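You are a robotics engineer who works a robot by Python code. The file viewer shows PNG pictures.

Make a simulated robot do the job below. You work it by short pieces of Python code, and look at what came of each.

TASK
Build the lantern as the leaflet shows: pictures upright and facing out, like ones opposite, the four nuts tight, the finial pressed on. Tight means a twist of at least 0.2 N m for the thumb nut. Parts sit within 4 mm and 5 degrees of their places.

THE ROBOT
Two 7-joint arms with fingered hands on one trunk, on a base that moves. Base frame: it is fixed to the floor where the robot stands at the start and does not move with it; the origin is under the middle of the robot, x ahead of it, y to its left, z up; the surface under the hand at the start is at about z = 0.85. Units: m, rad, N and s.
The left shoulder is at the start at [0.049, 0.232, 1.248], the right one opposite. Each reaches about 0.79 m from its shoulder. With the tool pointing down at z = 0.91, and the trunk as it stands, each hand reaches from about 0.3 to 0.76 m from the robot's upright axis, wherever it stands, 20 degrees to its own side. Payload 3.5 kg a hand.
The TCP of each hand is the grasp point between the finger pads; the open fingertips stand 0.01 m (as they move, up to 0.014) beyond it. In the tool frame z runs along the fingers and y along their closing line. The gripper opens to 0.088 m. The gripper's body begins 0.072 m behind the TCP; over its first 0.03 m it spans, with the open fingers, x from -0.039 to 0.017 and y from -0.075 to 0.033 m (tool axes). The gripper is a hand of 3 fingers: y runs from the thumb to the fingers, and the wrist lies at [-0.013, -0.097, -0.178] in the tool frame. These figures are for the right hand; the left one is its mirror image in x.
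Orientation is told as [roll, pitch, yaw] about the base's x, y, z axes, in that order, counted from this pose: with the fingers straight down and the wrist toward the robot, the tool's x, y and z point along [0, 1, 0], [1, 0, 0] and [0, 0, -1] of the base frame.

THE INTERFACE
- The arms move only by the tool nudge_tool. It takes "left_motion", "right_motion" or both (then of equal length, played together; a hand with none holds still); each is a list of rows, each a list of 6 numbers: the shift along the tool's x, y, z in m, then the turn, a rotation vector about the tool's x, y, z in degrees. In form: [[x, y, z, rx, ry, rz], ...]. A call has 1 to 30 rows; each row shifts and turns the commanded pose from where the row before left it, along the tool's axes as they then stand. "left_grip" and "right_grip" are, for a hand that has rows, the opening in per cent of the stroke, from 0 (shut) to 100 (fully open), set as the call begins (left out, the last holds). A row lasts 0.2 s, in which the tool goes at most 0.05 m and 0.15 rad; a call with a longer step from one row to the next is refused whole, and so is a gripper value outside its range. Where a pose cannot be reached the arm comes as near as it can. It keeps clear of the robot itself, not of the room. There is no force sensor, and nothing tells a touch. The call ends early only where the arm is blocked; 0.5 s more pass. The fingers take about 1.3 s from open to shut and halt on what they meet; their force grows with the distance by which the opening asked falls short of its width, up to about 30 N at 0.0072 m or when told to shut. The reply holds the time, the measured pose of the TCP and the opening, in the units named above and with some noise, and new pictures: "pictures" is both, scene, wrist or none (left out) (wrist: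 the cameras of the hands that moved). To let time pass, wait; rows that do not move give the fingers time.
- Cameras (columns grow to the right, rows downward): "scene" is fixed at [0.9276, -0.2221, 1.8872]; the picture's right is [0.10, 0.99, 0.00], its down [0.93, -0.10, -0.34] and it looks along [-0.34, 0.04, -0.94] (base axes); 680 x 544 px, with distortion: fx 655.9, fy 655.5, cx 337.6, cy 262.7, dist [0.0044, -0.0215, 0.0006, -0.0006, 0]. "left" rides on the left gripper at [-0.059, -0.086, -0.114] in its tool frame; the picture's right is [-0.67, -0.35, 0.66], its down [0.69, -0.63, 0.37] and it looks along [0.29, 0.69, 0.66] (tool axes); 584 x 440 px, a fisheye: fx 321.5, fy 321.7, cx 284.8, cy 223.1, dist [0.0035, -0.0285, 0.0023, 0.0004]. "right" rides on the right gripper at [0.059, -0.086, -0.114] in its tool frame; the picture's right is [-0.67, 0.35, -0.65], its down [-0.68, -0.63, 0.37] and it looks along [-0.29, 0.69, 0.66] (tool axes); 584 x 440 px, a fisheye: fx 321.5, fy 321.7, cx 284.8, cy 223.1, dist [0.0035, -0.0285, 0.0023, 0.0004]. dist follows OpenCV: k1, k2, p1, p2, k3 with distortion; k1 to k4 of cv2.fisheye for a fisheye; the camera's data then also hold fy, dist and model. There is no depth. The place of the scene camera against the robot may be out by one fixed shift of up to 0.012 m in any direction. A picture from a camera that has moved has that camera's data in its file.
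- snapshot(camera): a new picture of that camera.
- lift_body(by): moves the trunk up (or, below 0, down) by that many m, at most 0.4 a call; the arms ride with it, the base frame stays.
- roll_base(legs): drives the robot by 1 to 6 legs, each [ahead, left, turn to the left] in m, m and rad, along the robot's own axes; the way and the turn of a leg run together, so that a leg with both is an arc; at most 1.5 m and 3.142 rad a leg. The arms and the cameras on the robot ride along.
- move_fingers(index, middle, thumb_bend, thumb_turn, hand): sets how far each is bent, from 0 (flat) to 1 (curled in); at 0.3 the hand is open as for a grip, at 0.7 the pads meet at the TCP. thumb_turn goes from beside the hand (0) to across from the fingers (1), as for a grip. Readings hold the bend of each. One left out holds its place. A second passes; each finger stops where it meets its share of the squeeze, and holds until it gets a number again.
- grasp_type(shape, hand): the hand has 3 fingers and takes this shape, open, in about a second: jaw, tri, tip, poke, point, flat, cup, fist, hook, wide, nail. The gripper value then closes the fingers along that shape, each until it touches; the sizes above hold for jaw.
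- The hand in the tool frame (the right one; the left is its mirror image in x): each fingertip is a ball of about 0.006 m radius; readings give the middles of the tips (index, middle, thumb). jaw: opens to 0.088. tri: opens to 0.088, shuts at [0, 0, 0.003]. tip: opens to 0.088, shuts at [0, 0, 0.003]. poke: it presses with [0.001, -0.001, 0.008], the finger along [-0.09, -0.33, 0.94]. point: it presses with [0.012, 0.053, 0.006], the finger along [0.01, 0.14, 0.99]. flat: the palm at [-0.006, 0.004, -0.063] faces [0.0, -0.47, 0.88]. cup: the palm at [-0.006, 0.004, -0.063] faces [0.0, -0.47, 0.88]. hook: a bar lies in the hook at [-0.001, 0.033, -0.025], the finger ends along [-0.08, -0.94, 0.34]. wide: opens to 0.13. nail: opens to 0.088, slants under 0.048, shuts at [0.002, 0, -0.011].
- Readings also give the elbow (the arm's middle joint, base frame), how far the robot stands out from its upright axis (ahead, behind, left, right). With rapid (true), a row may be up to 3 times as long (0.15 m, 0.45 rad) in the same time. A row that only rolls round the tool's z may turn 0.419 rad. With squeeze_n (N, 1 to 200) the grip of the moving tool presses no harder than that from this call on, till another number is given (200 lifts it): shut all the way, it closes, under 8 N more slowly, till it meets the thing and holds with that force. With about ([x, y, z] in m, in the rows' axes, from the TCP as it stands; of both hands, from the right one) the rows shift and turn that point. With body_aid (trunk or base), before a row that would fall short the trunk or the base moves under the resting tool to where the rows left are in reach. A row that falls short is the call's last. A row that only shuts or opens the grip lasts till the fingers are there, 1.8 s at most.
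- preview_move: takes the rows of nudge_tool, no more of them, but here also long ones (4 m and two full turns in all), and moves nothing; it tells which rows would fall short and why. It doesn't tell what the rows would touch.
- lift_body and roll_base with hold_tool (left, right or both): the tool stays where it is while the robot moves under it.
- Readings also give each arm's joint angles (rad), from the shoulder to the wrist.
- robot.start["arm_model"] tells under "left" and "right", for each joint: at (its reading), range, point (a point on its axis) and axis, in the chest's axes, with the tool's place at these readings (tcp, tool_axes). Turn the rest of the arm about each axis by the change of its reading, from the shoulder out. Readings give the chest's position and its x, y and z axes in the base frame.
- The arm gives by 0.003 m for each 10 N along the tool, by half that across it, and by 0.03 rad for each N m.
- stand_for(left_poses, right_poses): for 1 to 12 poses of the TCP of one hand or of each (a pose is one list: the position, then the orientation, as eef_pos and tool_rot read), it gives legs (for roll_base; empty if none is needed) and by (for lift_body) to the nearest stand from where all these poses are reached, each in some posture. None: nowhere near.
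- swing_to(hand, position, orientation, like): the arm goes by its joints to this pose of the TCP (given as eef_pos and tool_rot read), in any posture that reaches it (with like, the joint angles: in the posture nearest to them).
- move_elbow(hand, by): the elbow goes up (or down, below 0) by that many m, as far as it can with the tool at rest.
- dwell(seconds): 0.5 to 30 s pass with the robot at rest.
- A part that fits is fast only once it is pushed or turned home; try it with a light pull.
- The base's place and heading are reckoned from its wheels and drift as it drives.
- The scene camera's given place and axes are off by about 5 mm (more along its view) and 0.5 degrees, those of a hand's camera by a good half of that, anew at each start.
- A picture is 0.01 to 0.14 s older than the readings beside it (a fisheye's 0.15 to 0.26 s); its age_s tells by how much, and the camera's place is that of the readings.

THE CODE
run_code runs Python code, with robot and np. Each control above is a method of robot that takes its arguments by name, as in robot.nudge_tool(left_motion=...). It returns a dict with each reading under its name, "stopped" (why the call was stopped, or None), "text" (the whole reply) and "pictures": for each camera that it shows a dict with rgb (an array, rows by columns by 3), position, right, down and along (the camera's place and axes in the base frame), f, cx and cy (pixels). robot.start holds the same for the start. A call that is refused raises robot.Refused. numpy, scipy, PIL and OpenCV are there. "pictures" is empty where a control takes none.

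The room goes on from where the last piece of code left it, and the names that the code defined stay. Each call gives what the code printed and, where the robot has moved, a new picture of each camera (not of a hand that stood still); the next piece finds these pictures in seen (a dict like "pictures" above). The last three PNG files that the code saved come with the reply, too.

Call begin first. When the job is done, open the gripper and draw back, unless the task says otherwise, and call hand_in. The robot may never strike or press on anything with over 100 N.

Request:
begin()

```text
The code runs in /workdir/runs/start0.
t: 0.0
left_eef_pos: [0.4021, -0.0503, 1.2097]
left_tool_rot: [-0.001, 0.001, 0.0]
left_grip_width: 0.0876
left_shape: jaw
left_bend: [0.3, 0.3, 0.3, 0.97]
left_fingertips: [[-0.0052, 0.0494, 0.0015], [0.0088, 0.0496, 0.0029], [0.0003, -0.0498, 0.0008]]
left_joint angles: [2.1, 0.618, -1.326, 1.871, 2.059, -1.911, 2.332]
left_elbow: [0.3128, 0.2539, 1.3989]
right_eef_pos: [0.3355, -0.4001, 1.2241]
right_tool_rot: [0.0, 0.002, 0.001]
right_grip_width: 0.0876
right_shape: jaw
right_bend: [0.3, 0.3, 0.3, 0.97]
right_fingertips: [[0.0044, 0.0487, 0.0017], [-0.0086, 0.05, 0.0024], [0.0007, -0.0502, 0.001]]
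right_joint angles: [2.672, 0.175, 2.028, 2.257, 0.997, 1.466, 0.929]
right_elbow: [0.2051, -0.1404, 1.4929]
trunk travel left (down, up): [-0.298, 0.156]
robot x, y, heading: [0.0003, -0.0015, 0.001]
stands out: [0.466, 0.23, 0.314, 0.469]
chest position: [-0.0065, -0.001, 1.2221]
chest axes: [[0.9976, 0.0, -0.0686], [0.0, 1.0, 0.0006], [0.0686, -0.0006, 0.9976]]
at 0 s; pictures: scene, right, left
```

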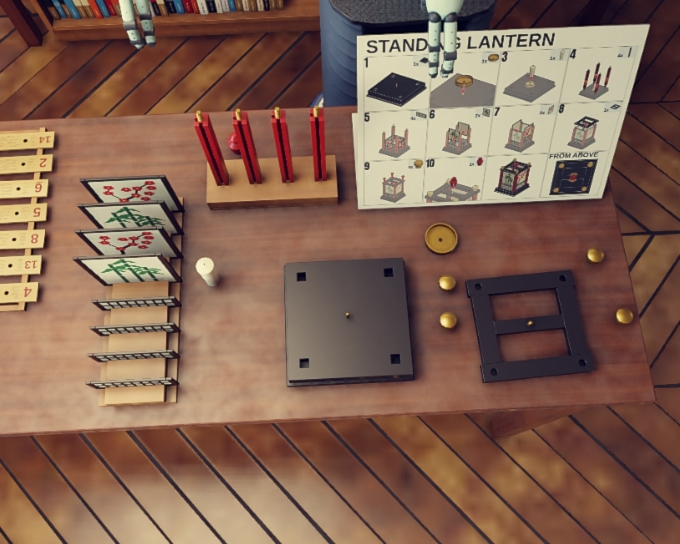

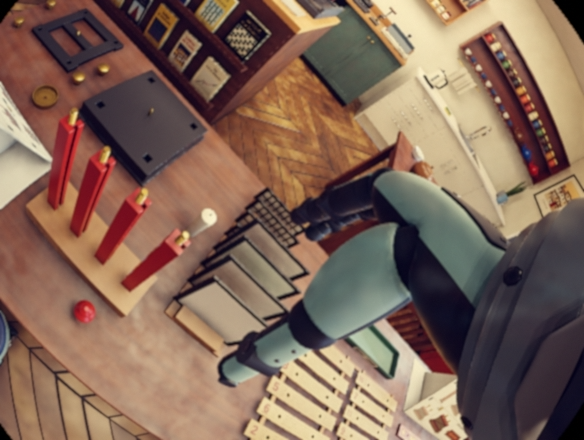

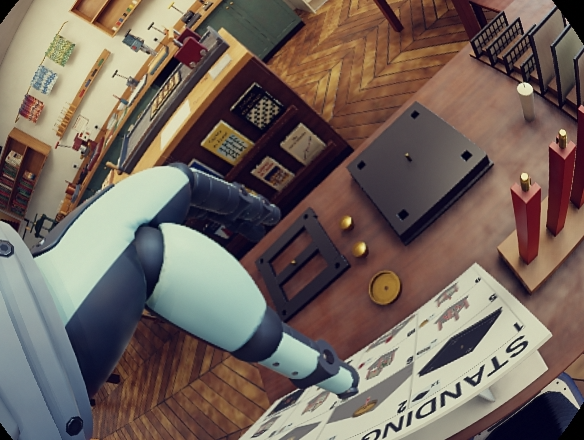

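```python
from PIL import Image
import cv2, os, json
print(robot.start.keys())
for k,v in robot.start['pictures'].items():
    print(k,{a:b for a,b in v.items() if a!='rgb'})
print(robot.start['arm_model'])
def crop(img,box,s,name):
    im=Image.fromarray(img).crop(box); im=im.resize((int(im.width*s),int(im.height*s)),Image.BICUBIC); im.save(name)
sc=robot.start['pictures']['scene']['rgb']
crop(sc,(345,15,660,220),4,'a.png')
crop(sc,(60,90,360,420),3.5,'b.png')
crop(sc,(270,200,660,410),3.3,'c.png')
print(os.listdir('.'))
```

```text
dict_keys(['stopped', 'text', 't', 'left_eef_pos', 'left_tool_rot', 'left_grip_width', 'left_shape', 'left_bend', 'left_fingertips', 'left_joint angles', 'left_elbow', 'right_eef_pos', 'right_tool_rot', 'right_grip_width', 'right_shape', 'right_bend', 'right_fingertips', 'right_joint angles', 'right_elbow', 'trunk travel left (down, up)', 'robot x, y, heading', 'stands out', 'chest position', 'chest axes', 'pictures', 'arm_model'])
scene {'position': array([ 0.9276, -0.2221,  1.8872]), 'right': array([0.1033, 0.9947, 0.    ]), 'down': array([ 0.9347, -0.097 , -0.342 ]), 'along': array([-0.3402,  0.0353, -0.9397]), 'f': 655.9, 'cx': 337.6, 'cy': 262.7, 'fy': 655.5, 'dist': array([ 0.0044, -0.0215,  0.0006, -0.0006,  0.    ]), 'model': 'radial', 'age_s': 0.106}
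right {'position': array([ 0.2481, -0.3395,  1.3382]), 'right': array([ 0.3479, -0.6699,  0.6559]), 'down': array([-0.6308, -0.6848, -0.365 ]), 'along': array([ 0.6936, -0.2867, -0.6608]), 'f': 321.5, 'cx': 284.8, 'cy': 223.1, 'fy': 321.7, 'dist': array([ 0.0035, -0.0285,  0.0023,  0.0004]), 'model': 'fisheye', 'age_s': 0.173}
left {'position': array([ 0.3176, -0.1078,  1.3224]), 'right': array([-0.3483, -0.6704, -0.6552]), 'down': array([-0.6304,  0.6847, -0.3655]), 'along': array([ 0.6937,  0.2858, -0.6611]), 'f': 321.5, 'cx': 284.8, 'cy': 223.1, 'fy': 321.7, 'dist': array([ 0.0035, -0.0285,  0.0023,  0.0004]), 'model': 'fisheye', 'age_s': 0.161}
{'left': {'at': [2.09893, 0.6182, -1.32697, 1.87169, 2.05949, -1.91131, 2.33159], 'range': [[-1.15192, 2.96706], [-0.40143, 2.56563], [-2.56563, 2.56563], [0.03491, 2.51327], [-2.86234, 2.86234], [-2.86234, 2.86234], [-3.00197, 3.00197]], 'point': [[0.0372, 0.1737, 0.001], [0.0543, 0.2323, 0.0296], [0.1283, 0.2465, 0.0794], [0.305, 0.2512, 0.1978], [0.3189, 0.1566, 0.2051], [0.2977, -0.0358, 0.1871], [0.3338, -0.0358, 0.1456]], 'axis': [[0.0006, -0.9555, -0.295], [-0.5058, -0.2547, 0.8242], [-0.8191, -0.1577, -0.5515], [0.5562, 0.0169, -0.8309], [0.1088, 0.9897, 0.093], [-0.8016, 0.5968, -0.0352], [-0.6563, 0.001, 0.7545]], 'slides': [False, False, False, False, False, False, False], 'tcp': [0.4069, -0.0487, 0.0165], 'tool_axes': [[-0.0003, 1.0, -0.0016], [0.9975, 0.0004, 0.0701], [0.0701, -0.0015, -0.9975]]}, 'right': {'at': [2.67158, 0.17506, 2.0286, 2.25706, 0.99711, 1.46555, 0.92921], 'range': [[-1.15192, 2.96706], [-0.40143, 2.56563], [-2.56563, 2.56563], [0.03491, 2.51327], [-2.86234, 2.86234], [-2.86234, 2.86234], [-3.00197, 3.00197]], 'point': [[0.0372, -0.1723, 0.0012], [0.0461, -0.2285, 0.0372], [0.0865, -0.1941, 0.1103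], [0.1937, -0.1392, 0.2857], [0.2173, -0.2312, 0.2719], [0.229, -0.4104, 0.1975], [0.2651, -0.4105, 0.156]], 'axis': [[-0.0007, -0.9552, 0.2961], [0.8925, -0.1341, -0.4306], [0.4476, 0.3809, 0.8091], [0.776, 0.2841, -0.5631], [0.0601, -0.9221, -0.3824], [0.8514, -0.5189, 0.0769], [0.6553, -0.0008, -0.7554]], 'slides': [False, False, False, False, False, False, False], 'tcp': [0.3379, -0.3979, 0.0268], 'tool_axes': [[0.0007, 1.0, -0.0003], [0.9976, -0.0007, 0.0687], [0.0687, -0.0004, -0.9976]]}}
['now.json', '.link', '.new', 'a.png', '.mark', 'c.png', '.shown', 'printed.txt', 'pics', 'b.png']
at 0 s; pictures: a.png, b.png, c.png
```

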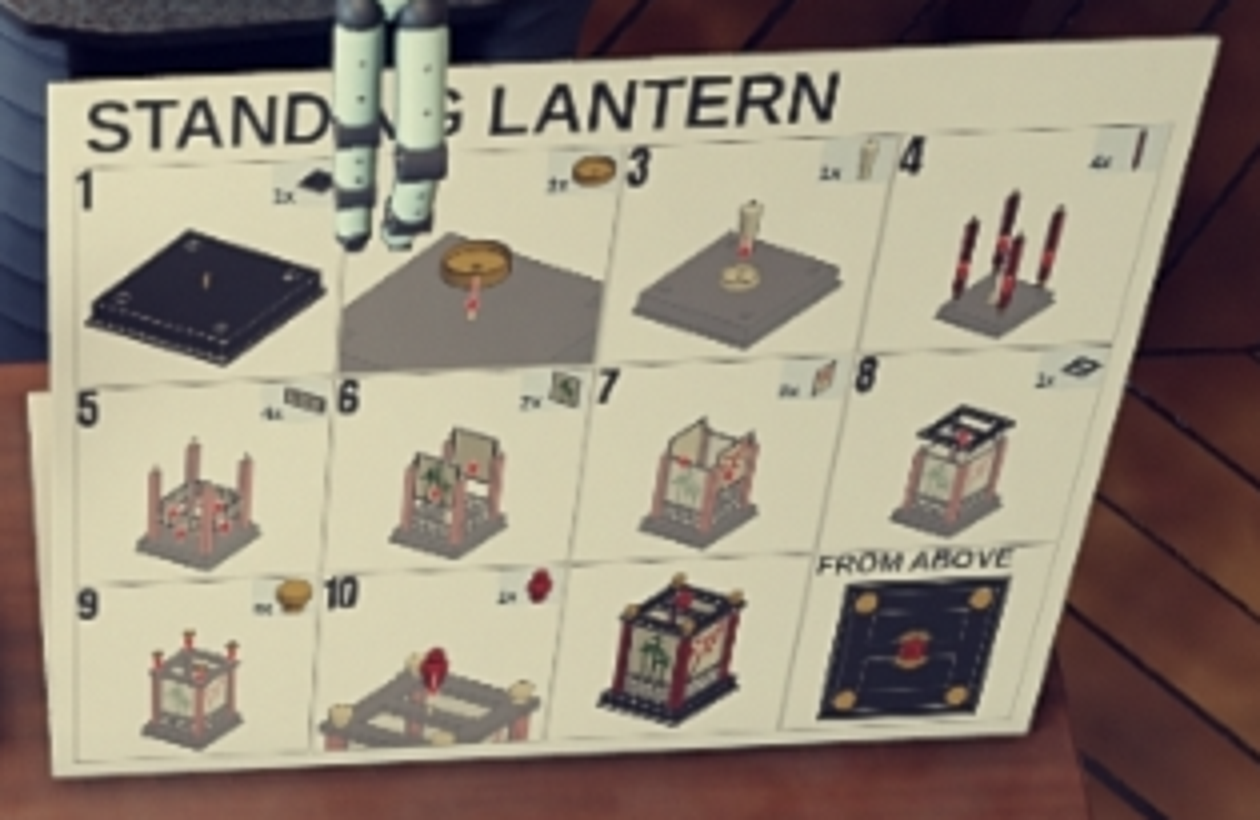

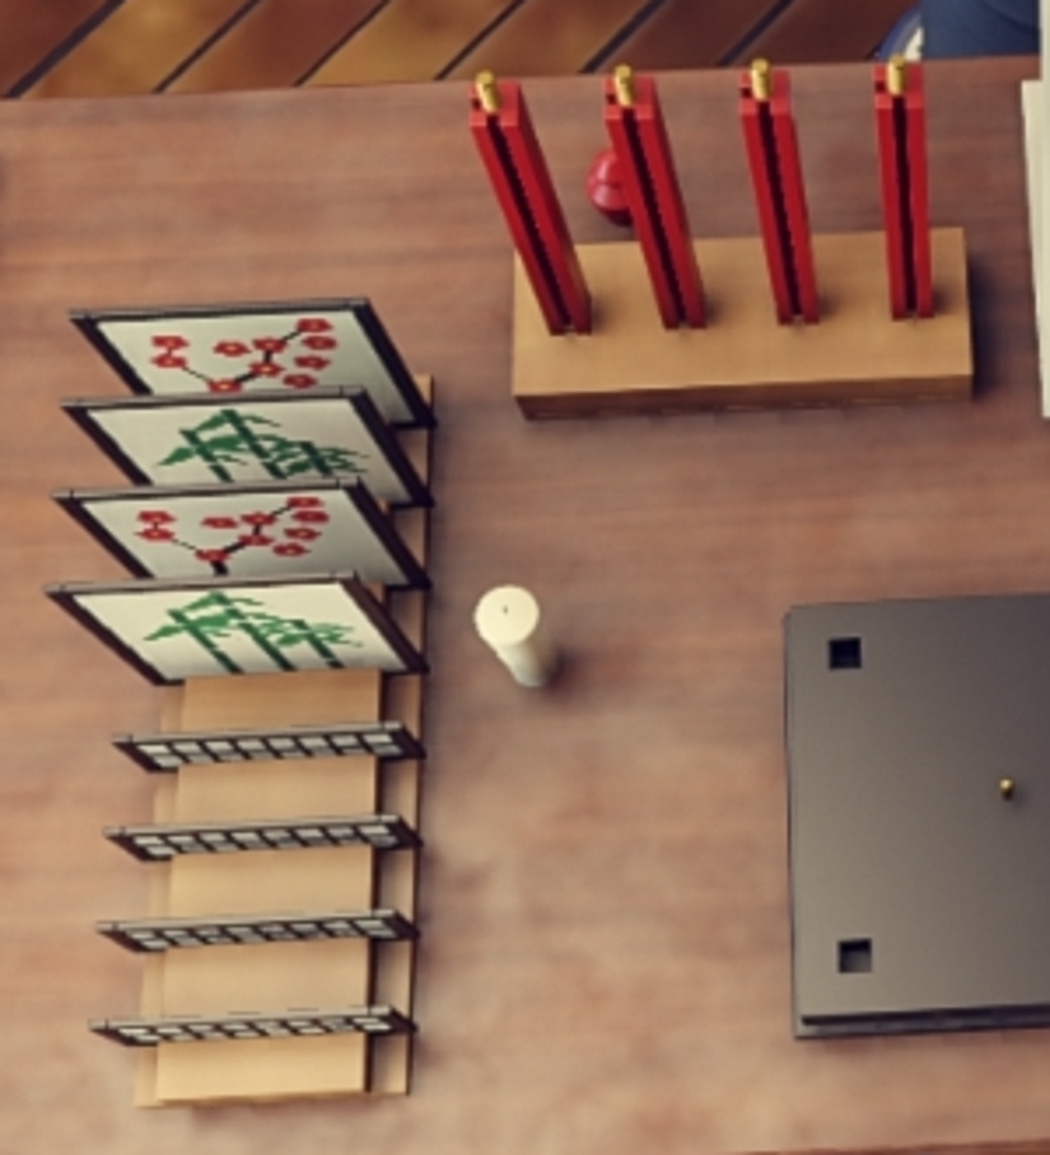

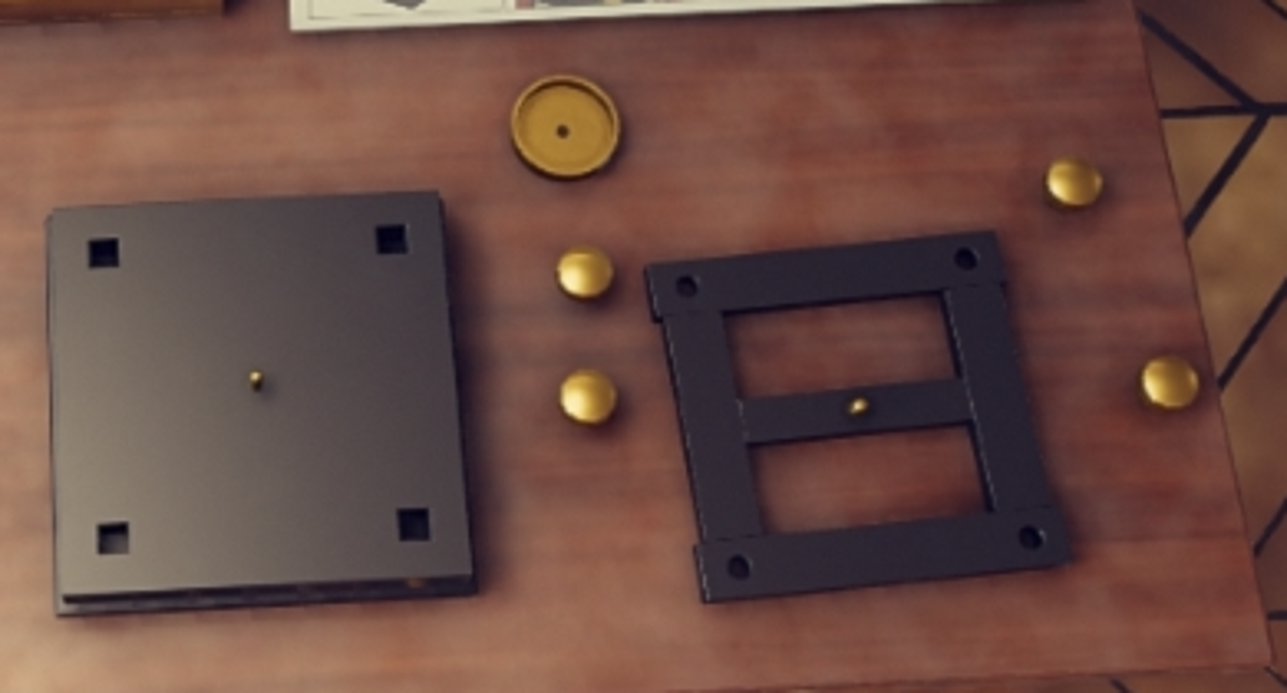

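```python
lib = r'''
import numpy as np, cv2, time
from PIL import Image, ImageDraw
from scipy.spatial.transform import Rotation as Rot
np.set_printoptions(precision=4, suppress=True, linewidth=150)
R0=np.array([[0,1,0],[1,0,0],[0,0,-1.]]).T
def rpy2R(r): return Rot.from_euler('xyz',r).as_matrix()@R0
def R2rpy(R): return Rot.from_matrix(R@R0.T).as_euler('xyz')
def camK(c): return np.array([[c['f'],0,c['cx']],[0,c['fy'],c['cy']],[0,0,1.]])
def camR(c):
    M=np.array([c['right'],c['down'],c['along']]).T
    u,s,vt=np.linalg.svd(M); return u@vt
def ray(c,uv):
    p=np.array(uv,float).reshape(-1,1,2)
    if c['model']=='fisheye': n=cv2.fisheye.undistortPoints(p,camK(c),np.array(c['dist'],float))
    else: n=cv2.undistortPoints(p,camK(c),np.array(c['dist'],float))
    n=n.reshape(-1,2); d=np.c_[n,np.ones(len(n))]@camR(c).T
    d/=np.linalg.norm(d,axis=1)[:,None]
    return d[0] if np.ndim(uv)==1 else d
def onz(c,uv,z):
    d=ray(c,uv); o=np.array(c['position'])
    if d.ndim==1: return o+d*(z-o[2])/d[2]
    return o+d*((z-o[2])/d[:,2])[:,None]
def proj(c,P):
    P=np.array(P,float); q=(P.reshape(-1,3)-c['position'])@camR(c)
    k=c['dist']
    if c['model']=='fisheye':
        r=np.hypot(q[:,0],q[:,1])+1e-12; th=np.arctan2(r,q[:,2])
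        td=th*(1+k[0]*th**2+k[1]*th**4+k[2]*th**6+k[3]*th**8)
        uv=np.c_[c['f']*td*q[:,0]/r+c['cx'],c['fy']*td*q[:,1]/r+c['cy']]
    else:
        uv=cv2.projectPoints(q,np.zeros(3),np.zeros(3),camK(c),np.array(k,float))[0].reshape(-1,2)
    return uv[0] if P.ndim==1 else uv
def tri(obs):
    A=np.zeros((3,3));b=np.zeros(3)
    L=[]
    for c,uv in obs:
        d=ray(c,uv);M=np.eye(3)-np.outer(d,d);A+=M;b+=M@c['position'];L.append((M,c['position']))
    P=np.linalg.solve(A,b)
    return P,np.array([np.linalg.norm(M@(P-o)) for M,o in L])
def crop(img,box,s,name,grid=0,marks=None,gam=1.0):
    if isinstance(img,dict): img=img['rgb']
    if gam!=1: img=(255*(img/255.)**gam).astype(np.uint8)
    box=[int(b) for b in box]
    im=Image.fromarray(img).crop(box); im=im.resize((int(im.width*s),int(im.height*s)),Image.BICUBIC)
    d=ImageDraw.Draw(im)
    if grid:
        for x in range((box[0]//grid+1)*grid,box[2],grid):
            X=(x+.5-box[0])*s; d.line([(X,0),(X,8)],fill=(0,255,255)); d.text((X+2,8),str(x),fill=(0,255,255))
            for y in range((box[1]//grid+1)*grid,box[3],grid):
                Y=(y+.5-box[1])*s; d.point([(X,Y),(X+1,Y),(X,Y+1),(X-1,Y),(X,Y-1)],fill=(0,255,255))
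        for y in range((box[1]//grid+1)*grid,box[3],grid):
            Y=(y+.5-box[1])*s; d.line([(0,Y),(8,Y)],fill=(0,255,255)); d.text((10,Y-5),str(y),fill=(0,255,255))
    if marks is not None:
        for m in np.array(marks).reshape(-1,2):
            X=(m[0]+.5-box[0])*s;Y=(m[1]+.5-box[1])*s
            d.line([(X-4,Y),(X+4,Y)],fill=(0,255,0));d.line([(X,Y-4),(X,Y+4)],fill=(0,255,0))
    if name: im.save(name)
    return im
'''
open('lib0.py','w').write(lib); exec(lib)
P0=robot.start['pictures']; S=P0['scene']
for n,uv,z in [('base pin',(347.5,315),.87),('hole',(301.5,276.5),.87),('hole',(388.5,272.5),.87),('hole',(304,363),.87),('hole',(395,359),.87),('dish',(441,239),.85),('nut',(447,283),.86),('nut',(448,320),.86),('nut',(595,255),.86),('nut',(624,316),.86),('frame pin',(530,323),.86),('candle',(212,280),.85),('finial',(236,143),.86),('post1',(223,183),.87),('post4',(320,178),.87),('leaf',(358,209),.85),('leaf',(603,198),.85),('rack',(101,405),.85),('rack',(177,402),.85),('rack',(183,198),.85),('edge',(0,436),.85),('edge',(654,402),.85),('edge',(60,118),.85)]:
    print(n,onz(S,uv,z))
print(tri([(S,(347.5,314)),(P0['left'],(408,155)),(P0['right'],(151,110))]))
print(tri([(S,(204.5,264)),(P0['left'],(525,88)),(P0['right'],(208,216))]))
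print(tri([(S,(441,239)),(P0['left'],(385,288)),(P0['right'],(45,97))]))
print(tri([(S,(316,108)),(P0['left'],(525,175)),(P0['right'],(76,112))]))
crop(P0['right'],(0,0,330,360),3.3,'a.png',grid=20)
crop(P0['left'],(230,0,584,400),3,'b.png',grid=20)
```

```text
base pin [ 0.6498 -0.1773  0.87  ]
hole [ 0.5772 -0.2452  0.87  ]
hole [ 0.585  -0.1025  0.87  ]
hole [ 0.7199 -0.2533  0.87  ]
hole [ 0.7284 -0.111   0.87  ]
dish [ 0.5275 -0.0033  0.85  ]
nut [ 0.6098 -0.0078  0.86  ]
nut [ 0.6722 -0.0163  0.86  ]
nut [0.5865 0.2467 0.86  ]
nut [0.6949 0.2685 0.86  ]
frame pin [0.6907 0.1145 0.86  ]
candle [ 0.561  -0.3944  0.85  ]
finial [ 0.3107 -0.3403  0.86  ]
post1 [ 0.3932 -0.3655  0.87  ]
post4 [ 0.4008 -0.1981  0.87  ]
leaf [ 0.4571 -0.1377  0.85  ]
leaf [0.4802 0.2905 0.85  ]
rack [ 0.7488 -0.5742  0.85  ]
rack [ 0.7565 -0.4563  0.85  ]
rack [ 0.4047 -0.439   0.85  ]
edge [ 0.7802 -0.7277  0.85  ]
edge [0.8337 0.2851 0.85  ]
edge [ 0.2191 -0.659   0.85  ]
(array([ 0.6592, -0.1809,  0.9044]), array([0.0027, 0.0021, 0.0043]))
(array([ 0.5626, -0.3918,  0.9277]), array([0.0015, 0.003 , 0.0023]))
(array([ 0.5346, -0.0087,  0.8576]), array([0.0053, 0.0041, 0.0085]))
(array([ 0.4096, -0.202 ,  1.0914]), array([0.0052, 0.0028, 0.0068]))
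at 0 s; pictures: a.png, b.png
```

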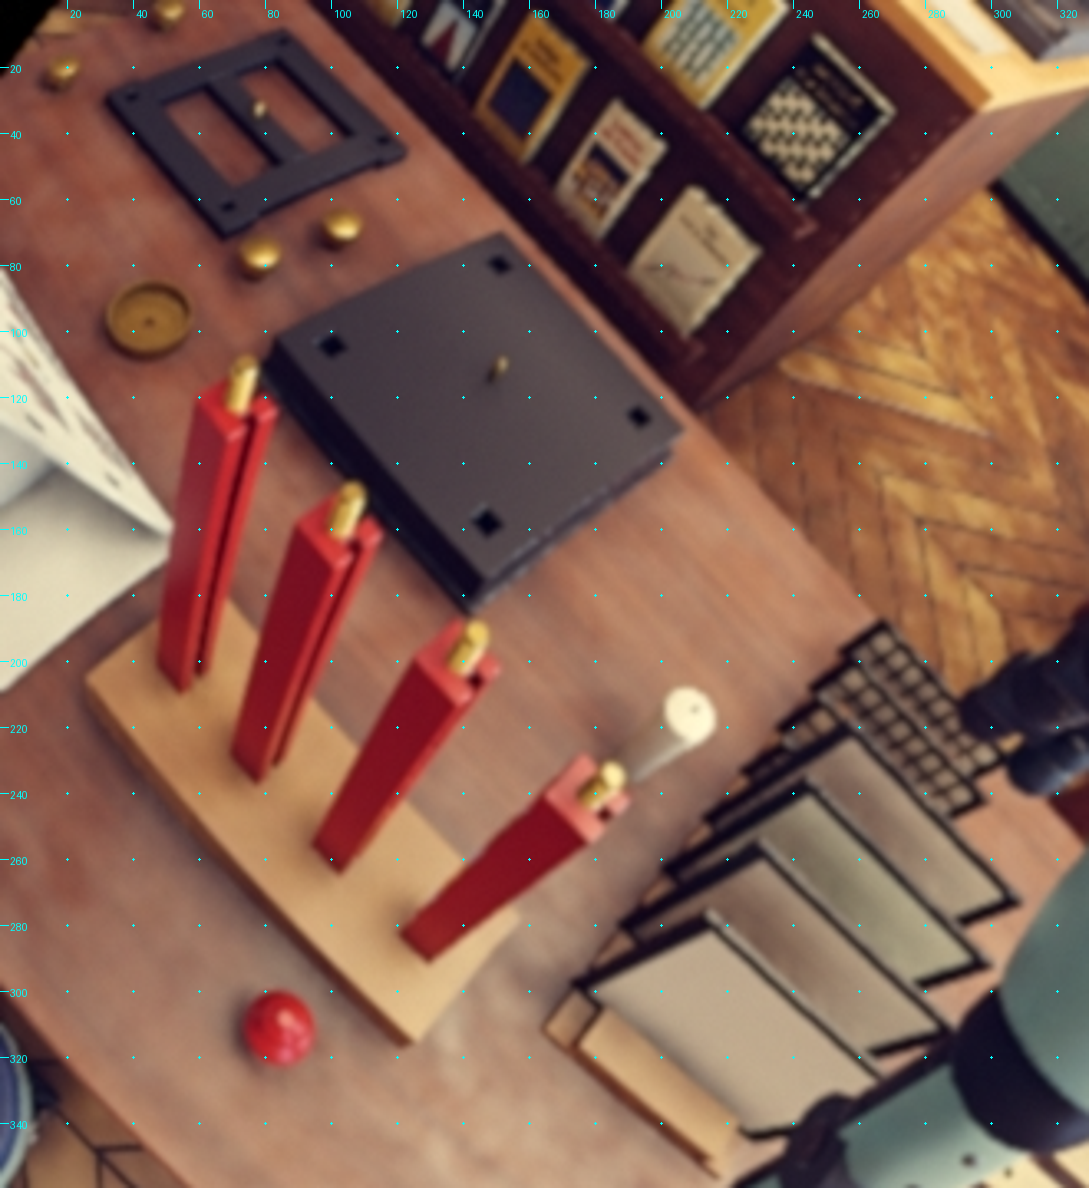

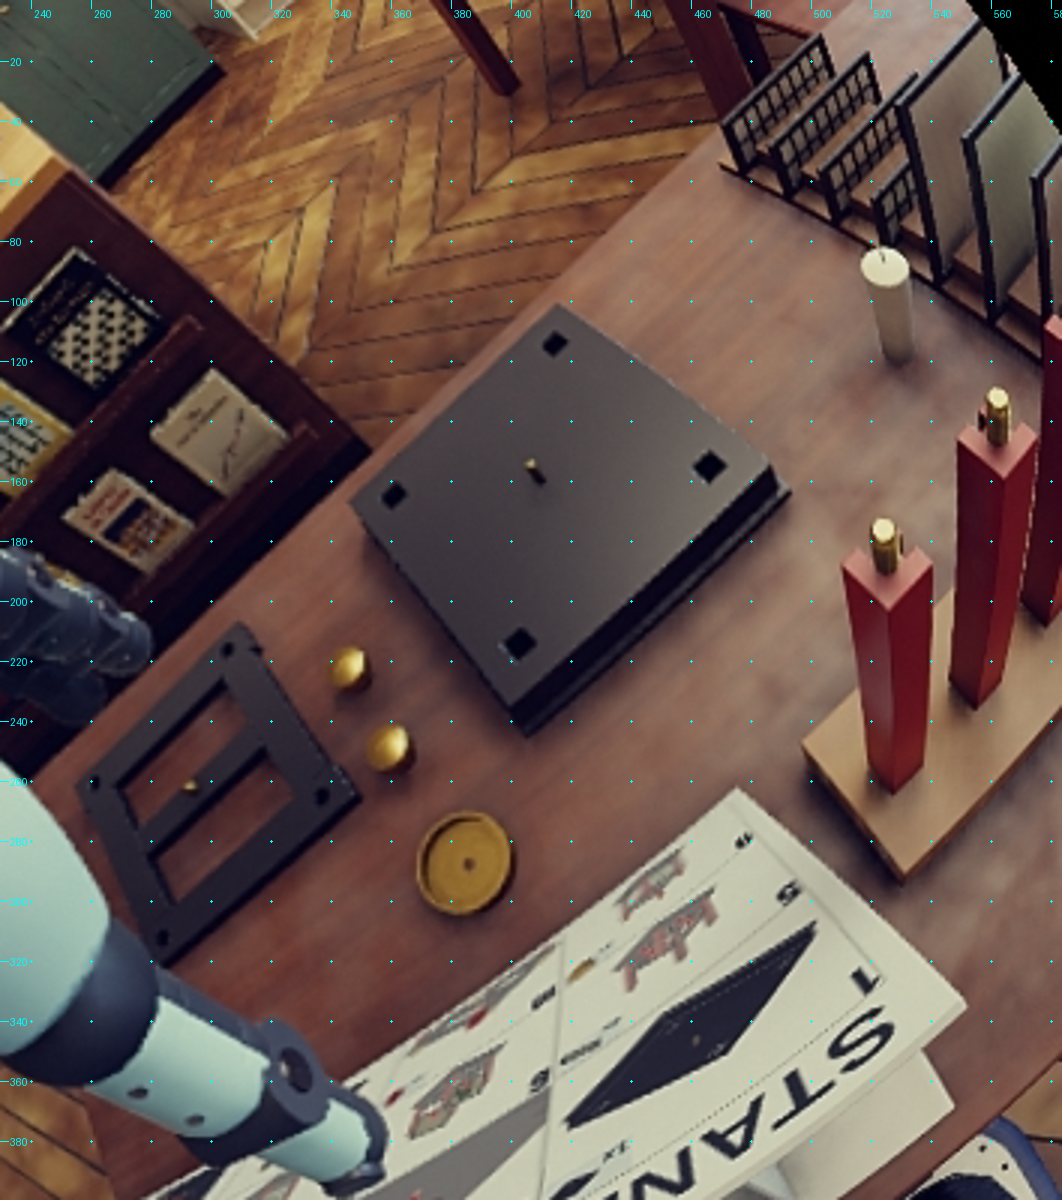

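```python
lib = r'''
from scipy.optimize import least_squares
AM=robot.start['arm_model']
def rod(a,t):
    K=np.array([[0,-a[2],a[1]],[a[2],0,-a[0]],[-a[1],a[0],0]]); return np.eye(3)+np.sin(t)*K+(1-np.cos(t))*K@K
AMn={h:dict(at=np.array(m['at']),pt=np.array(m['point']),ax=np.array(m['axis'])/np.linalg.norm(m['axis'],axis=1)[:,None],tcp=np.array(m['tcp']),R=np.array(m['tool_axes']).T,rng=np.array(m['range'])) for h,m in AM.items()}
def fk(h,q,ch=None):
    m=AMn[h]
    if ch is None: ch=(np.array(ST['chest position']),np.array(ST['chest axes']).T)
    R=ch[1].copy(); t=ch[0].copy(); pts=[];axs=[]
    for i in range(7):
        pts.append(R@m['pt'][i]+t); axs.append(R@m['ax'][i])
        Ri=rod(m['ax'][i],q[i]-m['at'][i]); t=t+R@(m['pt'][i]-Ri@m['pt'][i]); R=R@Ri
    return R@m['tcp']+t,R@m['R'],np.array(pts),np.array(axs)
def ik(h,p,R,q0,ch=None,it=80,mg=0.03):
    m=AMn[h]; q=np.array(q0,float); lo=m['rng'][:,0]+mg; hi=m['rng'][:,1]-mg
    for _ in range(it):
        P,Q,pts,axs=fk(h,q,ch)
        e=np.r_[p-P,0.3*Rot.from_matrix(R@Q.T).as_rotvec()]
        if np.linalg.norm(e)<2e-4: break
        J=np.r_[np.cross(axs,P-pts).T,0.3*axs.T]
        for _2 in range(3):
            dq=J.T@np.linalg.solve(J@J.T+2e-4*np.eye(6),e)
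            bad=((q<=lo+1e-6)&(dq<0))|((q>=hi-1e-6)&(dq>0))
            if not bad.any(): break
            J[:,bad]=0
        n=np.abs(dq).max()
        if n>0.3: dq*=0.3/n
        q=np.clip(q+dq,lo,hi)
    return q,np.linalg.norm(e)
def down(yaw,pitch=0,roll=0):
    # degrees; pitch and roll are applied in the hand's own heading
    return rpy2R(np.radians([roll,pitch,yaw]))
def yawrange(h,p,q0=None,ch=None,pitch=0):
    if q0 is None: q0=ST[h+'_joint angles']
    q,e=ik(h,np.array(p),down(0,pitch),q0,ch,200)
    if e>1e-3: return None
    out=[]
    for s in(-1,1):
        qq=q.copy();y=0
        while abs(y)<300:
            qq,e=ik(h,np.array(p),down(y+10*s,pitch),qq,ch)
            if e>1e-3:break
            y+=10*s
        out.append(y)
    return out
'''
open('lib1.py','w').write(lib); ST=dict(robot.start); exec(lib)
for h in('left','right'):
    P,Q,pts,axs=fk(h,ST[h+'_joint angles']); print(P,ST[h+'_eef_pos'],R2rpy(Q)); print(pts)
pl={'post1':(.40,-.365,1.05),'post4':(.41,-.2,1.05),'post4up':(.41,-.2,1.15),'h--':(.585,-.25,1.07),'h-+':(.59,-.105,1.07),'h+-':(.725,-.255,1.07),'h++':(.73,-.115,1.07),'ctr':(.66,-.18,.92),'ctrup':(.66,-.18,1.25),'lat':(.72,-.515,.92),'pan':(.43,-.5,1.02),'dish':(.53,0,.87),'nut':(.69,.27,.87),'fin':(.31,-.34,.88),'frame':(.69,.115,.87)}
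for n,p in pl.items(): print(n,yawrange('left',p),yawrange('right',p))
```

```text
[ 0.4006 -0.0502  1.2114] [0.4021, -0.0503, 1.2097] [-0.0026 -0.0029  0.0003]
[[ 0.0307  0.1727  1.2206]
 [ 0.0497  0.2313  1.2481]
 [ 0.1269  0.2454  1.2928]
 [ 0.3112  0.2499  1.399 ]
 [ 0.3255  0.1553  1.4053]
 [ 0.3031 -0.0371  1.3889]
 [ 0.3363 -0.0371  1.3451]]
[ 0.3324 -0.399   1.2257] [0.3355, -0.4001, 1.2241] [ 0.0001 -0.0009 -0.0008]
[[ 0.0307 -0.1733  1.2206]
 [ 0.042  -0.2295  1.2559]
 [ 0.0873 -0.1952  1.3261]
 [ 0.2062 -0.1403  1.4938]
 [ 0.2288 -0.2323  1.4784]
 [ 0.2354 -0.4115  1.4034]
 [ 0.2686 -0.4116  1.3595]]
post1 None [-70, 270]
post4 [-140, 50] None
post4up [-140, 50] None
h-- None [-40, 110]
h-+ [-80, 30] None
h+- None [-20, 20]
h++ None None
ctr None [-20, 60]
ctrup None [-40, 50]
lat None None
pan None [-120, 270]
dish [-110, 80] None
nut [-20, 40] None
fin None [-10, 210]
frame [-20, 10] None
at 0 s; pictures: none, as the robot has not moved
```

```python
def pose6(p,R): return [float(x) for x in list(p)+list(R2rpy(R))]
for n,p in pl.items():
    for h in ('left','right'):
        try:
            r=robot.stand_for(**{h+'_poses':[pose6(p,down(0))]})
            print(n,h,{k:v for k,v in r.items() if k in('legs','by')} if r else r)
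        except Exception as e: print(n,h,e)
print(r)
print(open('now.json').read()[:600])
crop(S,(280,0,520,130),4,'a.png',gam=0.6)
```

```text
post1 left {'legs': [[0.075, -0.15, 0.0]], 'by': 0.0}
post1 right {'legs': [], 'by': 0.0}
post4 left {'legs': [[0.0, -0.075, 0.0]], 'by': 0.0}
post4 right {'legs': [], 'by': 0.0}
post4up left {'legs': [[0.0, -0.075, 0.0]], 'by': 0.0}
post4up right {'legs': [], 'by': 0.0}
h-- left {'legs': [[0.075, -0.15, 0.0]], 'by': -0.1}
h-- right {'legs': [], 'by': 0.0}
h-+ left {'legs': [[0.075, -0.075, 0.0]], 'by': 0.0}
h-+ right {'legs': [], 'by': 0.0}
h+- left {'legs': [[0.15, -0.3, 0.0]], 'by': -0.1}
h+- right {'legs': [[0.075, 0.0, 0.0], [0.0, 0.0, 0.262]], 'by': 0.0}
h++ left {'legs': [[0.15, -0.15, 0.0]], 'by': -0.1}
h++ right {'legs': [[0.075, 0.0, 0.0], [0.0, 0.0, 0.262]], 'by': 0.0}
ctr left {'legs': [[0.15, -0.075, 0.0]], 'by': -0.1}
ctr right {'legs': [], 'by': -0.2}
ctrup left {'legs': [[0.15, -0.225, 0.0]], 'by': -0.1}
ctrup right {'legs': [[0.075, 0.0, 0.0]], 'by': 0.1}
lat left {'legs': [[0.075, -0.525, 0.0]], 'by': -0.2}
lat right {'legs': [[0.15, -0.075, 0.0]], 'by': -0.1}
pan left {'legs': [[0.075, -0.3, 0.0]], 'by': 0.0}
pan right {'legs': [], 'by': 0.0}
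dish left {'legs': [], 'by': -0.1}
dish right {'legs': [], 'by': -0.1}
nut left {'legs': [], 'by': -0.2}
nut right {'legs': [[0.0, 0.225, 0.0], [0.0, 0.0, 0.262]], 'by': -0.2}
fin left {'legs': [[0.0, -0.15, 0.0]], 'by': -0.1}
fin right {'legs': [], 'by': 0.0}
frame left {'legs': [], 'by': -0.2}
frame right {'legs': [[0.075, 0.075, 0.0], [0.0, 0.0, 0.262]], 'by': -0.1}
{'stopped': None, 'text': 'legs: [[0.075, 0.075, 0.0], [0.0, 0.0, 0.262]]\nby: -0.1', 'legs': [[0.075, 0.075, 0.0], [0.0, 0.0, 0.262]], 'by': -0.1, 'pictures': {}}
{"scene": "pics/001_scene", "right": "pics/001_right", "left": "pics/001_left"}
at 0 s; pictures: scene, a.png
```

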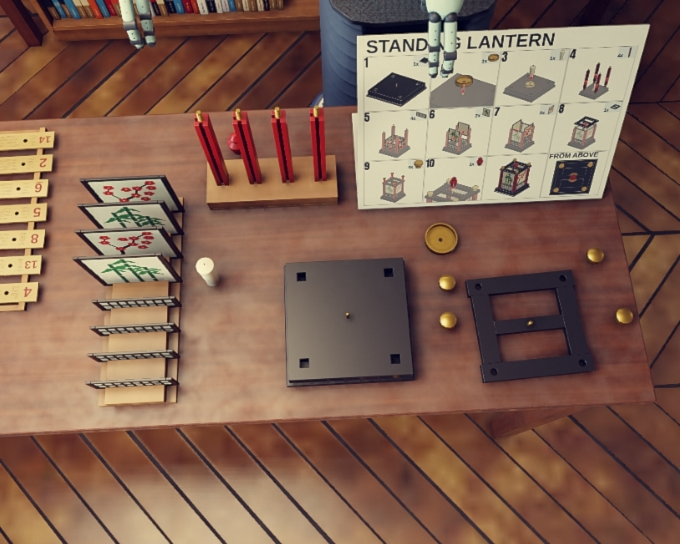

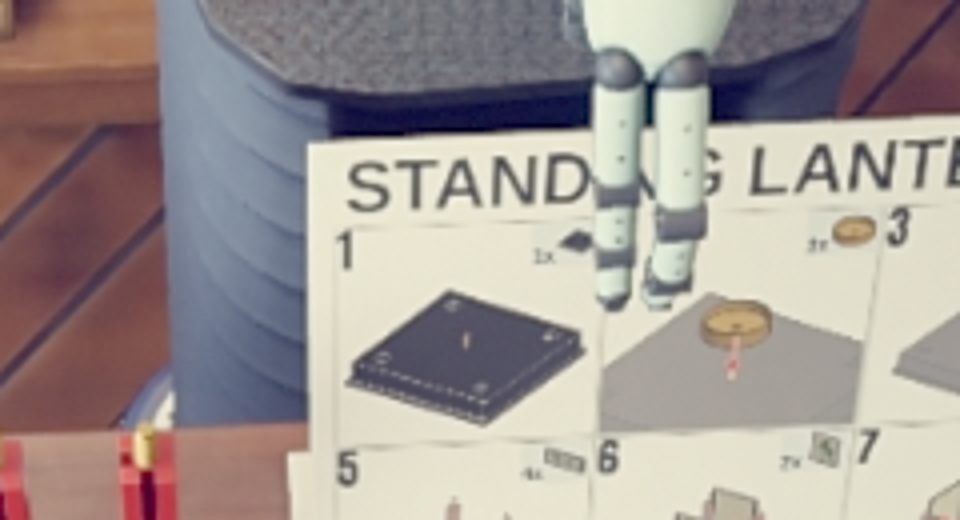

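```python
lib = r'''
import pickle
def upd(r):
    for k,v in r.items():
        if k not in('pictures','text'): ST[k]=v
    return r
def meas(h): return np.array(ST[h+'_eef_pos']),rpy2R(ST[h+'_tool_rot'])
def sync(h=None):
    for k in([h] if h else['left','right']): CMD[k]=meas(k)
def err(h):
    p,R=meas(h); return (p-CMD[h][0])*1000,np.degrees(Rot.from_matrix(R@CMD[h][1].T).as_rotvec())
def mkrows(p0,Ra,way,v,w):
    rows=[];ps=[]
    for p1,Rb in way:
        rv=Rot.from_matrix(Ra.T@Rb).as_rotvec()
        n=max(1,int(np.ceil(max(np.linalg.norm(p1-p0)/v,np.degrees(np.linalg.norm(rv))/w)-1e-6)))
        dR=Rot.from_rotvec(rv/n).as_matrix(); Rk=Ra.copy(); d=(p1-p0)/n
        for k in range(n):
            rows.append([float(x) for x in list(Rk.T@d)+list(np.degrees(rv/n))]); Rk=Rk@dR; ps.append((p0+d*(k+1),Rk))
        p0,Ra=p1,Rb
    return rows,ps
def path(h,way,v=0.03,w=7,grip=None,sq=None,quiet=False,hold=0):
    way=[(np.array(p,float),R) for p,R in way]
    rows,ps=mkrows(*CMD[h],way,v,w)
    rows+=[[0.]*6]*hold; ps+=[ps[-1]]*hold
    for i in range(0,len(rows),30):
        kw={h+'_motion':rows[i:i+30]}
        if grip is not None and i==0: kw[h+'_grip']=grip
        if sq is not None and i==0: kw['squeeze_n']=sq
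        r=upd(robot.nudge_tool(**kw)); CMD[h]=ps[min(i+30,len(rows))-1]
        e,a=err(h)
        if r['stopped'] or np.linalg.norm(e)>12 or np.linalg.norm(a)>6:
            print('STOP',r['stopped'],'| err',e.round(1),a.round(1),'at',ST[h+'_eef_pos'],np.degrees(ST[h+'_tool_rot']).round(1)); print(r['text'][:300]); sync(h); raise RuntimeError('stopped')
    if not quiet: show(h)
    return r
def show(h):
    e,a=err(h); print(h[0],'at',np.array(ST[h+'_eef_pos']),np.degrees(ST[h+'_tool_rot']).round(1),'err',e.round(1),a.round(1),'w',ST[h+'_grip_width'],'t',ST['t'])
def mv(h,p=None,R=None,**k):
    return path(h,[(CMD[h][0] if p is None else p,CMD[h][1] if R is None else R)],**k)
def rel(h,d,**k): return mv(h,CMD[h][0]+np.array(d,float),**k)
def turn(h,deg,p=None,**k):
    # turn about the vertical by deg (any size), going to p meanwhile
    p0,Ra=CMD[h]; p=p0 if p is None else np.array(p,float); n=max(1,int(np.ceil(abs(deg)/90)))
    return path(h,[(p0+(p-p0)*(i+1)/n,Rz(deg*(i+1)/n)@Ra) for i in range(n)],**k)
def Rz(d): return rod(np.array([0,0,1.]),np.radians(d))
def Rx(d): return rod(np.array([1.,0,0]),np.radians(d))
def Ry(d): return rod(np.array([0,1.,0]),np.radians(d))
def grip(h,g,sq=None,**k): return mv(h,grip=g,sq=sq,**k)
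def snap(cam,name=None,n=1):
    ims=[];ps=[];rs=[];cs=[]
    for i in range(n):
        r=upd(robot.snapshot(camera=cam)); c=dict(r['pictures'][cam]); ims.append(c['rgb'].astype(float)); cs.append(c)
        if cam!='scene': ps.append(ST[cam+'_eef_pos']); rs.append(rpy2R(ST[cam+'_tool_rot']))
    c['rgb']=np.mean(ims,0).round().astype(np.uint8); c['cam']=cam
    for k in('position','right','down','along'): c[k]=np.mean([x[k] for x in cs],0)
    if cam!='scene': c['tp']=np.mean(ps,0); c['tR']=Rot.from_matrix(np.array(rs)).mean().as_matrix(); c['q']=ST[cam+'_joint angles']; c['tips']=np.array(ST[cam+'_fingertips'])
    c['base']=ST['robot x, y, heading']; c['tcps']={h:meas(h) for h in('left','right')}
    if name: V[name]=c
    return c
'''
open('lib2.py','w').write(lib); CMD={}; V={}; exec(lib); sync()
print(tri([(S,(358,36)),(P0['left'],(551,335))]), tri([(S,(358,209)),(P0['left'],(475,262.5))]), onz(S,(355,106),.85))
r=robot.snapshot(camera='right'); print(r.keys(), r['text'][:300])
mv('right',[0.42,-0.38,1.25],down(0))
rows,_=mkrows(*CMD['right'],[(CMD['right'][0],down(y)) for y in(80,160)],0.03,7)
print(robot.preview_move(right_motion=rows)['text'])
```

```text
(array([ 0.3131, -0.1289,  1.1227]), array([0.0002, 0.0002])) (array([ 0.4637, -0.1377,  0.864 ]), array([0.0011, 0.0011])) [ 0.2494 -0.1194  0.85  ]
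dict_keys(['stopped', 'text', 'taken', 'pictures']) taken
r at [ 0.4156 -0.3787  1.2501] [0.1 0.2 0.1] err [-4.4  1.3  0.1] [0.1 0.2 0.1] w 0.0877 t 2.0
every row is in reach
right fingertips at the last pose, as now bent (base frame): [[0.37, -0.367, 1.249], [0.374, -0.353, 1.248], [0.465, -0.396, 1.25]]
at 2 s; pictures: scene, right
```

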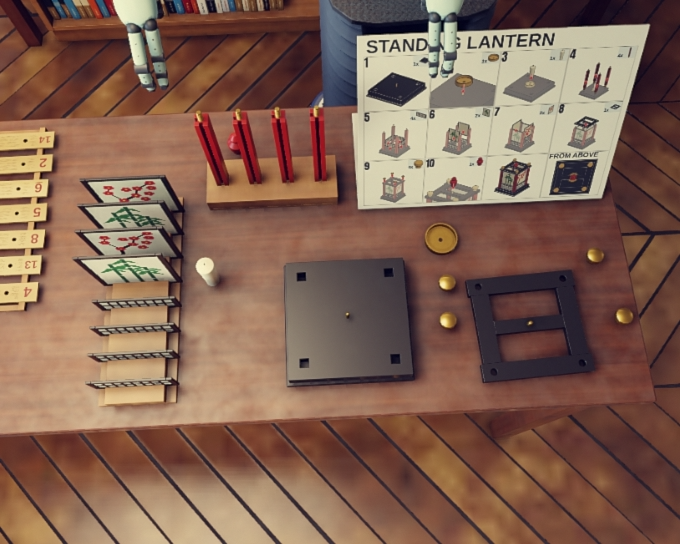

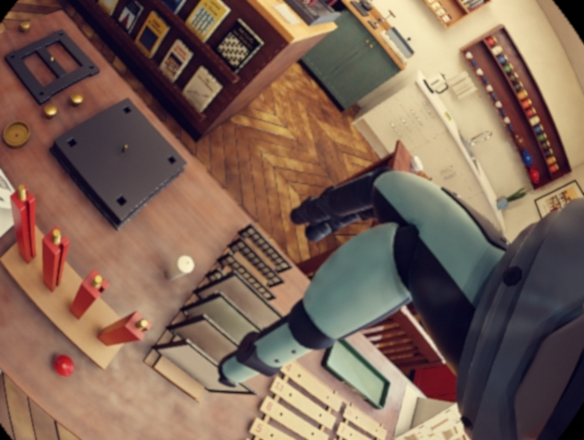

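```python
t0=time.time()
for i in range(6):
    r=upd(robot.dwell(seconds=0.5)); print(r['t'],r['right_eef_pos'],r['right_tool_rot'],fk('right',r['right_joint angles'])[0],r['left_eef_pos'],r['chest position'],r['robot x, y, heading'])
print(time.time()-t0)
for i in range(4):
    c=robot.snapshot(camera='right')['pictures']['right']; print(c['position'],c['along'],c['right'])
print(time.time()-t0)
```

```text
2.5 [0.4156, -0.3788, 1.25] [0.002, 0.003, 0.001] [ 0.4136 -0.3777  1.2519] [0.4021, -0.0503, 1.2099] [-0.0069, -0.0002, 1.2232] [0.0003, -0.0015, 0.001]
3.0 [0.4155, -0.3788, 1.25] [0.002, 0.003, 0.001] [ 0.4136 -0.3776  1.2527] [0.4021, -0.0504, 1.21] [-0.0069, -0.0003, 1.2232] [0.0003, -0.0015, 0.001]
3.5 [0.4156, -0.3788, 1.25] [0.002, 0.003, 0.001] [ 0.4136 -0.3777  1.2519] [0.4021, -0.0503, 1.2099] [-0.0069, -0.0002, 1.2232] [0.0003, -0.0015, 0.001]
4.0 [0.4156, -0.3788, 1.25] [0.002, 0.003, 0.001] [ 0.4136 -0.3777  1.2519] [0.4021, -0.0503, 1.21] [-0.0069, -0.0002, 1.2232] [0.0003, -0.0015, 0.001]
4.5 [0.4156, -0.3788, 1.25] [0.002, 0.003, 0.001] [ 0.4136 -0.3777  1.2519] [0.4021, -0.0503, 1.21] [-0.0069, -0.0002, 1.2232] [0.0003, -0.0015, 0.001]
5.0 [0.4156, -0.3788, 1.25] [0.002, 0.003, 0.001] [ 0.4136 -0.3777  1.2519] [0.4021, -0.0503, 1.21] [-0.0069, -0.0002, 1.2232] [0.0003, -0.0015, 0.001]
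2.7694692611694336
[ 0.3298 -0.3195  1.3639] [ 0.6918 -0.2848 -0.6635] [ 0.3501 -0.6714  0.6532]
[ 0.3298 -0.3195  1.3639] [ 0.6918 -0.2848 -0.6635] [ 0.3501 -0.6714  0.6532]
[ 0.3298 -0.3195  1.3639] [ 0.6918 -0.2848 -0.6635] [ 0.3501 -0.6714  0.6532]
[ 0.3298 -0.3195  1.3639] [ 0.6918 -0.2848 -0.6635] [ 0.3501 -0.6714  0.6532]
6.679661989212036
at 5 s; pictures: scene
```

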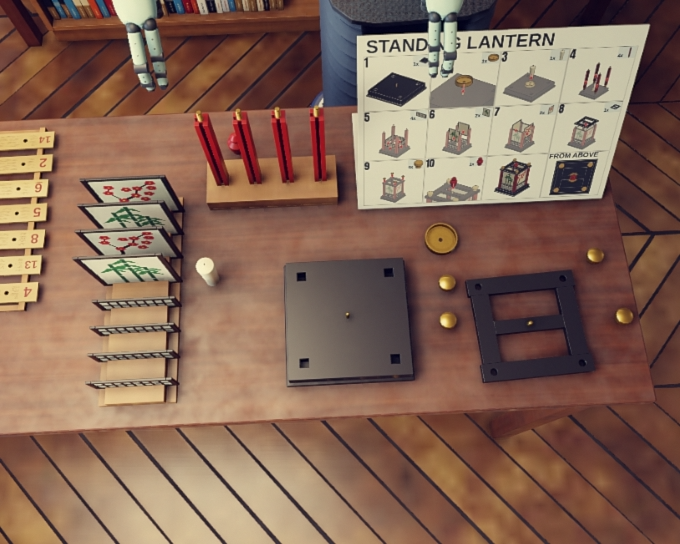

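```python
lib = r'''
def snap(cam,name=None,n=1):
    ims=[]
    for i in range(n):
        c=dict(robot.snapshot(camera=cam)['pictures'][cam]); ims.append(c['rgb'].astype(float))
    c['rgb']=np.mean(ims,0).round().astype(np.uint8); c['cam']=cam
    if cam!='scene': c['tp'],c['tR']=meas(cam); c['q']=ST[cam+'_joint angles']; c['tips']=np.array(ST[cam+'_fingertips'])
    c['base']=ST['robot x, y, heading']; c['tcps']={h:meas(h) for h in('left','right')}
    if name: V[name]=c
    return c
def rd(s=0.5): return upd(robot.dwell(seconds=s))
def mont(ims,name,cols=2):
    ims=[Image.fromarray(i['rgb']) if isinstance(i,dict) else i for i in ims]
    w=max(i.width for i in ims);h=max(i.height for i in ims);rows=(len(ims)+cols-1)//cols
    M=Image.new('RGB',(w*cols,h*rows))
    for k,i in enumerate(ims): M.paste(i,((k%cols)*w,(k//cols)*h))
    M.save(name)
'''
open('lib3.py','w').write(lib); exec(lib)
snap('right','r0')
for y in (50,100,150,200):
    turn('right',50); rd(); show('right'); print(ST['right_joint angles'],ST['chest position'], meas('right')[0]-fk('right',ST['right_joint angles'])[0]); snap('right','r%d'%y)
mont([V['r%d'%y] for y in (50,100,150,200)],'a.png')
```

```text
r at [ 0.4193 -0.3787  1.2515] [ 0.   0.2 49.8] err [-0.7  1.3  1.5] [-0.2  0.1 -0.2] w 0.0877 t 7.7
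r at [ 0.4192 -0.3785  1.2516] [ 0.   0.2 49.8] err [-0.8  1.5  1.6] [-0.2  0.1 -0.2] w 0.0877 t 8.2
[2.592, 0.414, 2.253, 1.703, 0.583, 1.918, 0.426] [-0.0072, -0.0014, 1.2227] [ 0.0042 -0.0008 -0.0012]
r at [ 0.4171 -0.3796  1.2509] [  0.1  -0.2 100. ] err [-2.9  0.4  0.9] [0.2 0.1 0. ] w 0.0877 t 10.2
r at [ 0.4169 -0.3794  1.2511] [  0.1  -0.1 100. ] err [-3.1  0.6  1.1] [ 0.1  0.1 -0. ] w 0.0877 t 10.7
[2.503, 0.599, 2.491, 1.319, -0.112, 2.398, -0.347] [-0.007, -0.0015, 1.2229] [ 0.0022 -0.0005 -0.0027]
r at [ 0.4178 -0.3783  1.2507] [ -0.1  -0.3 150.2] err [-2.2  1.7  0.7] [0.2 0.2 0.2] w 0.0877 t 12.7
r at [ 0.4177 -0.3787  1.2505] [ -0.1  -0.3 150.1] err [-2.3  1.3  0.5] [0.2 0.2 0.1] w 0.0877 t 13.2
[2.4, 0.511, 2.573, 1.133, -0.85, 2.836, -1.454] [-0.0068, -0.0014, 1.2228] [ 0.003   0.0002 -0.0027]
r at [ 0.4179 -0.3785  1.2517] [  -0.1   -0.2 -160.1] err [-2.1  1.5  1.7] [ 0.   0.3 -0.1] w 0.0877 t 15.3
r at [ 0.4182 -0.3788  1.2515] [  -0.1   -0.2 -160.2] err [-1.8  1.2  1.5] [ 0.   0.3 -0.2] w 0.0877 t 15.8
[2.428, 0.211, 2.424, 1.312, -0.571, 2.232, -1.892] [-0.0066, 0.0003, 1.2221] [ 0.003  -0.0025 -0.0023]
at 16 s; pictures: scene, right, a.png
```

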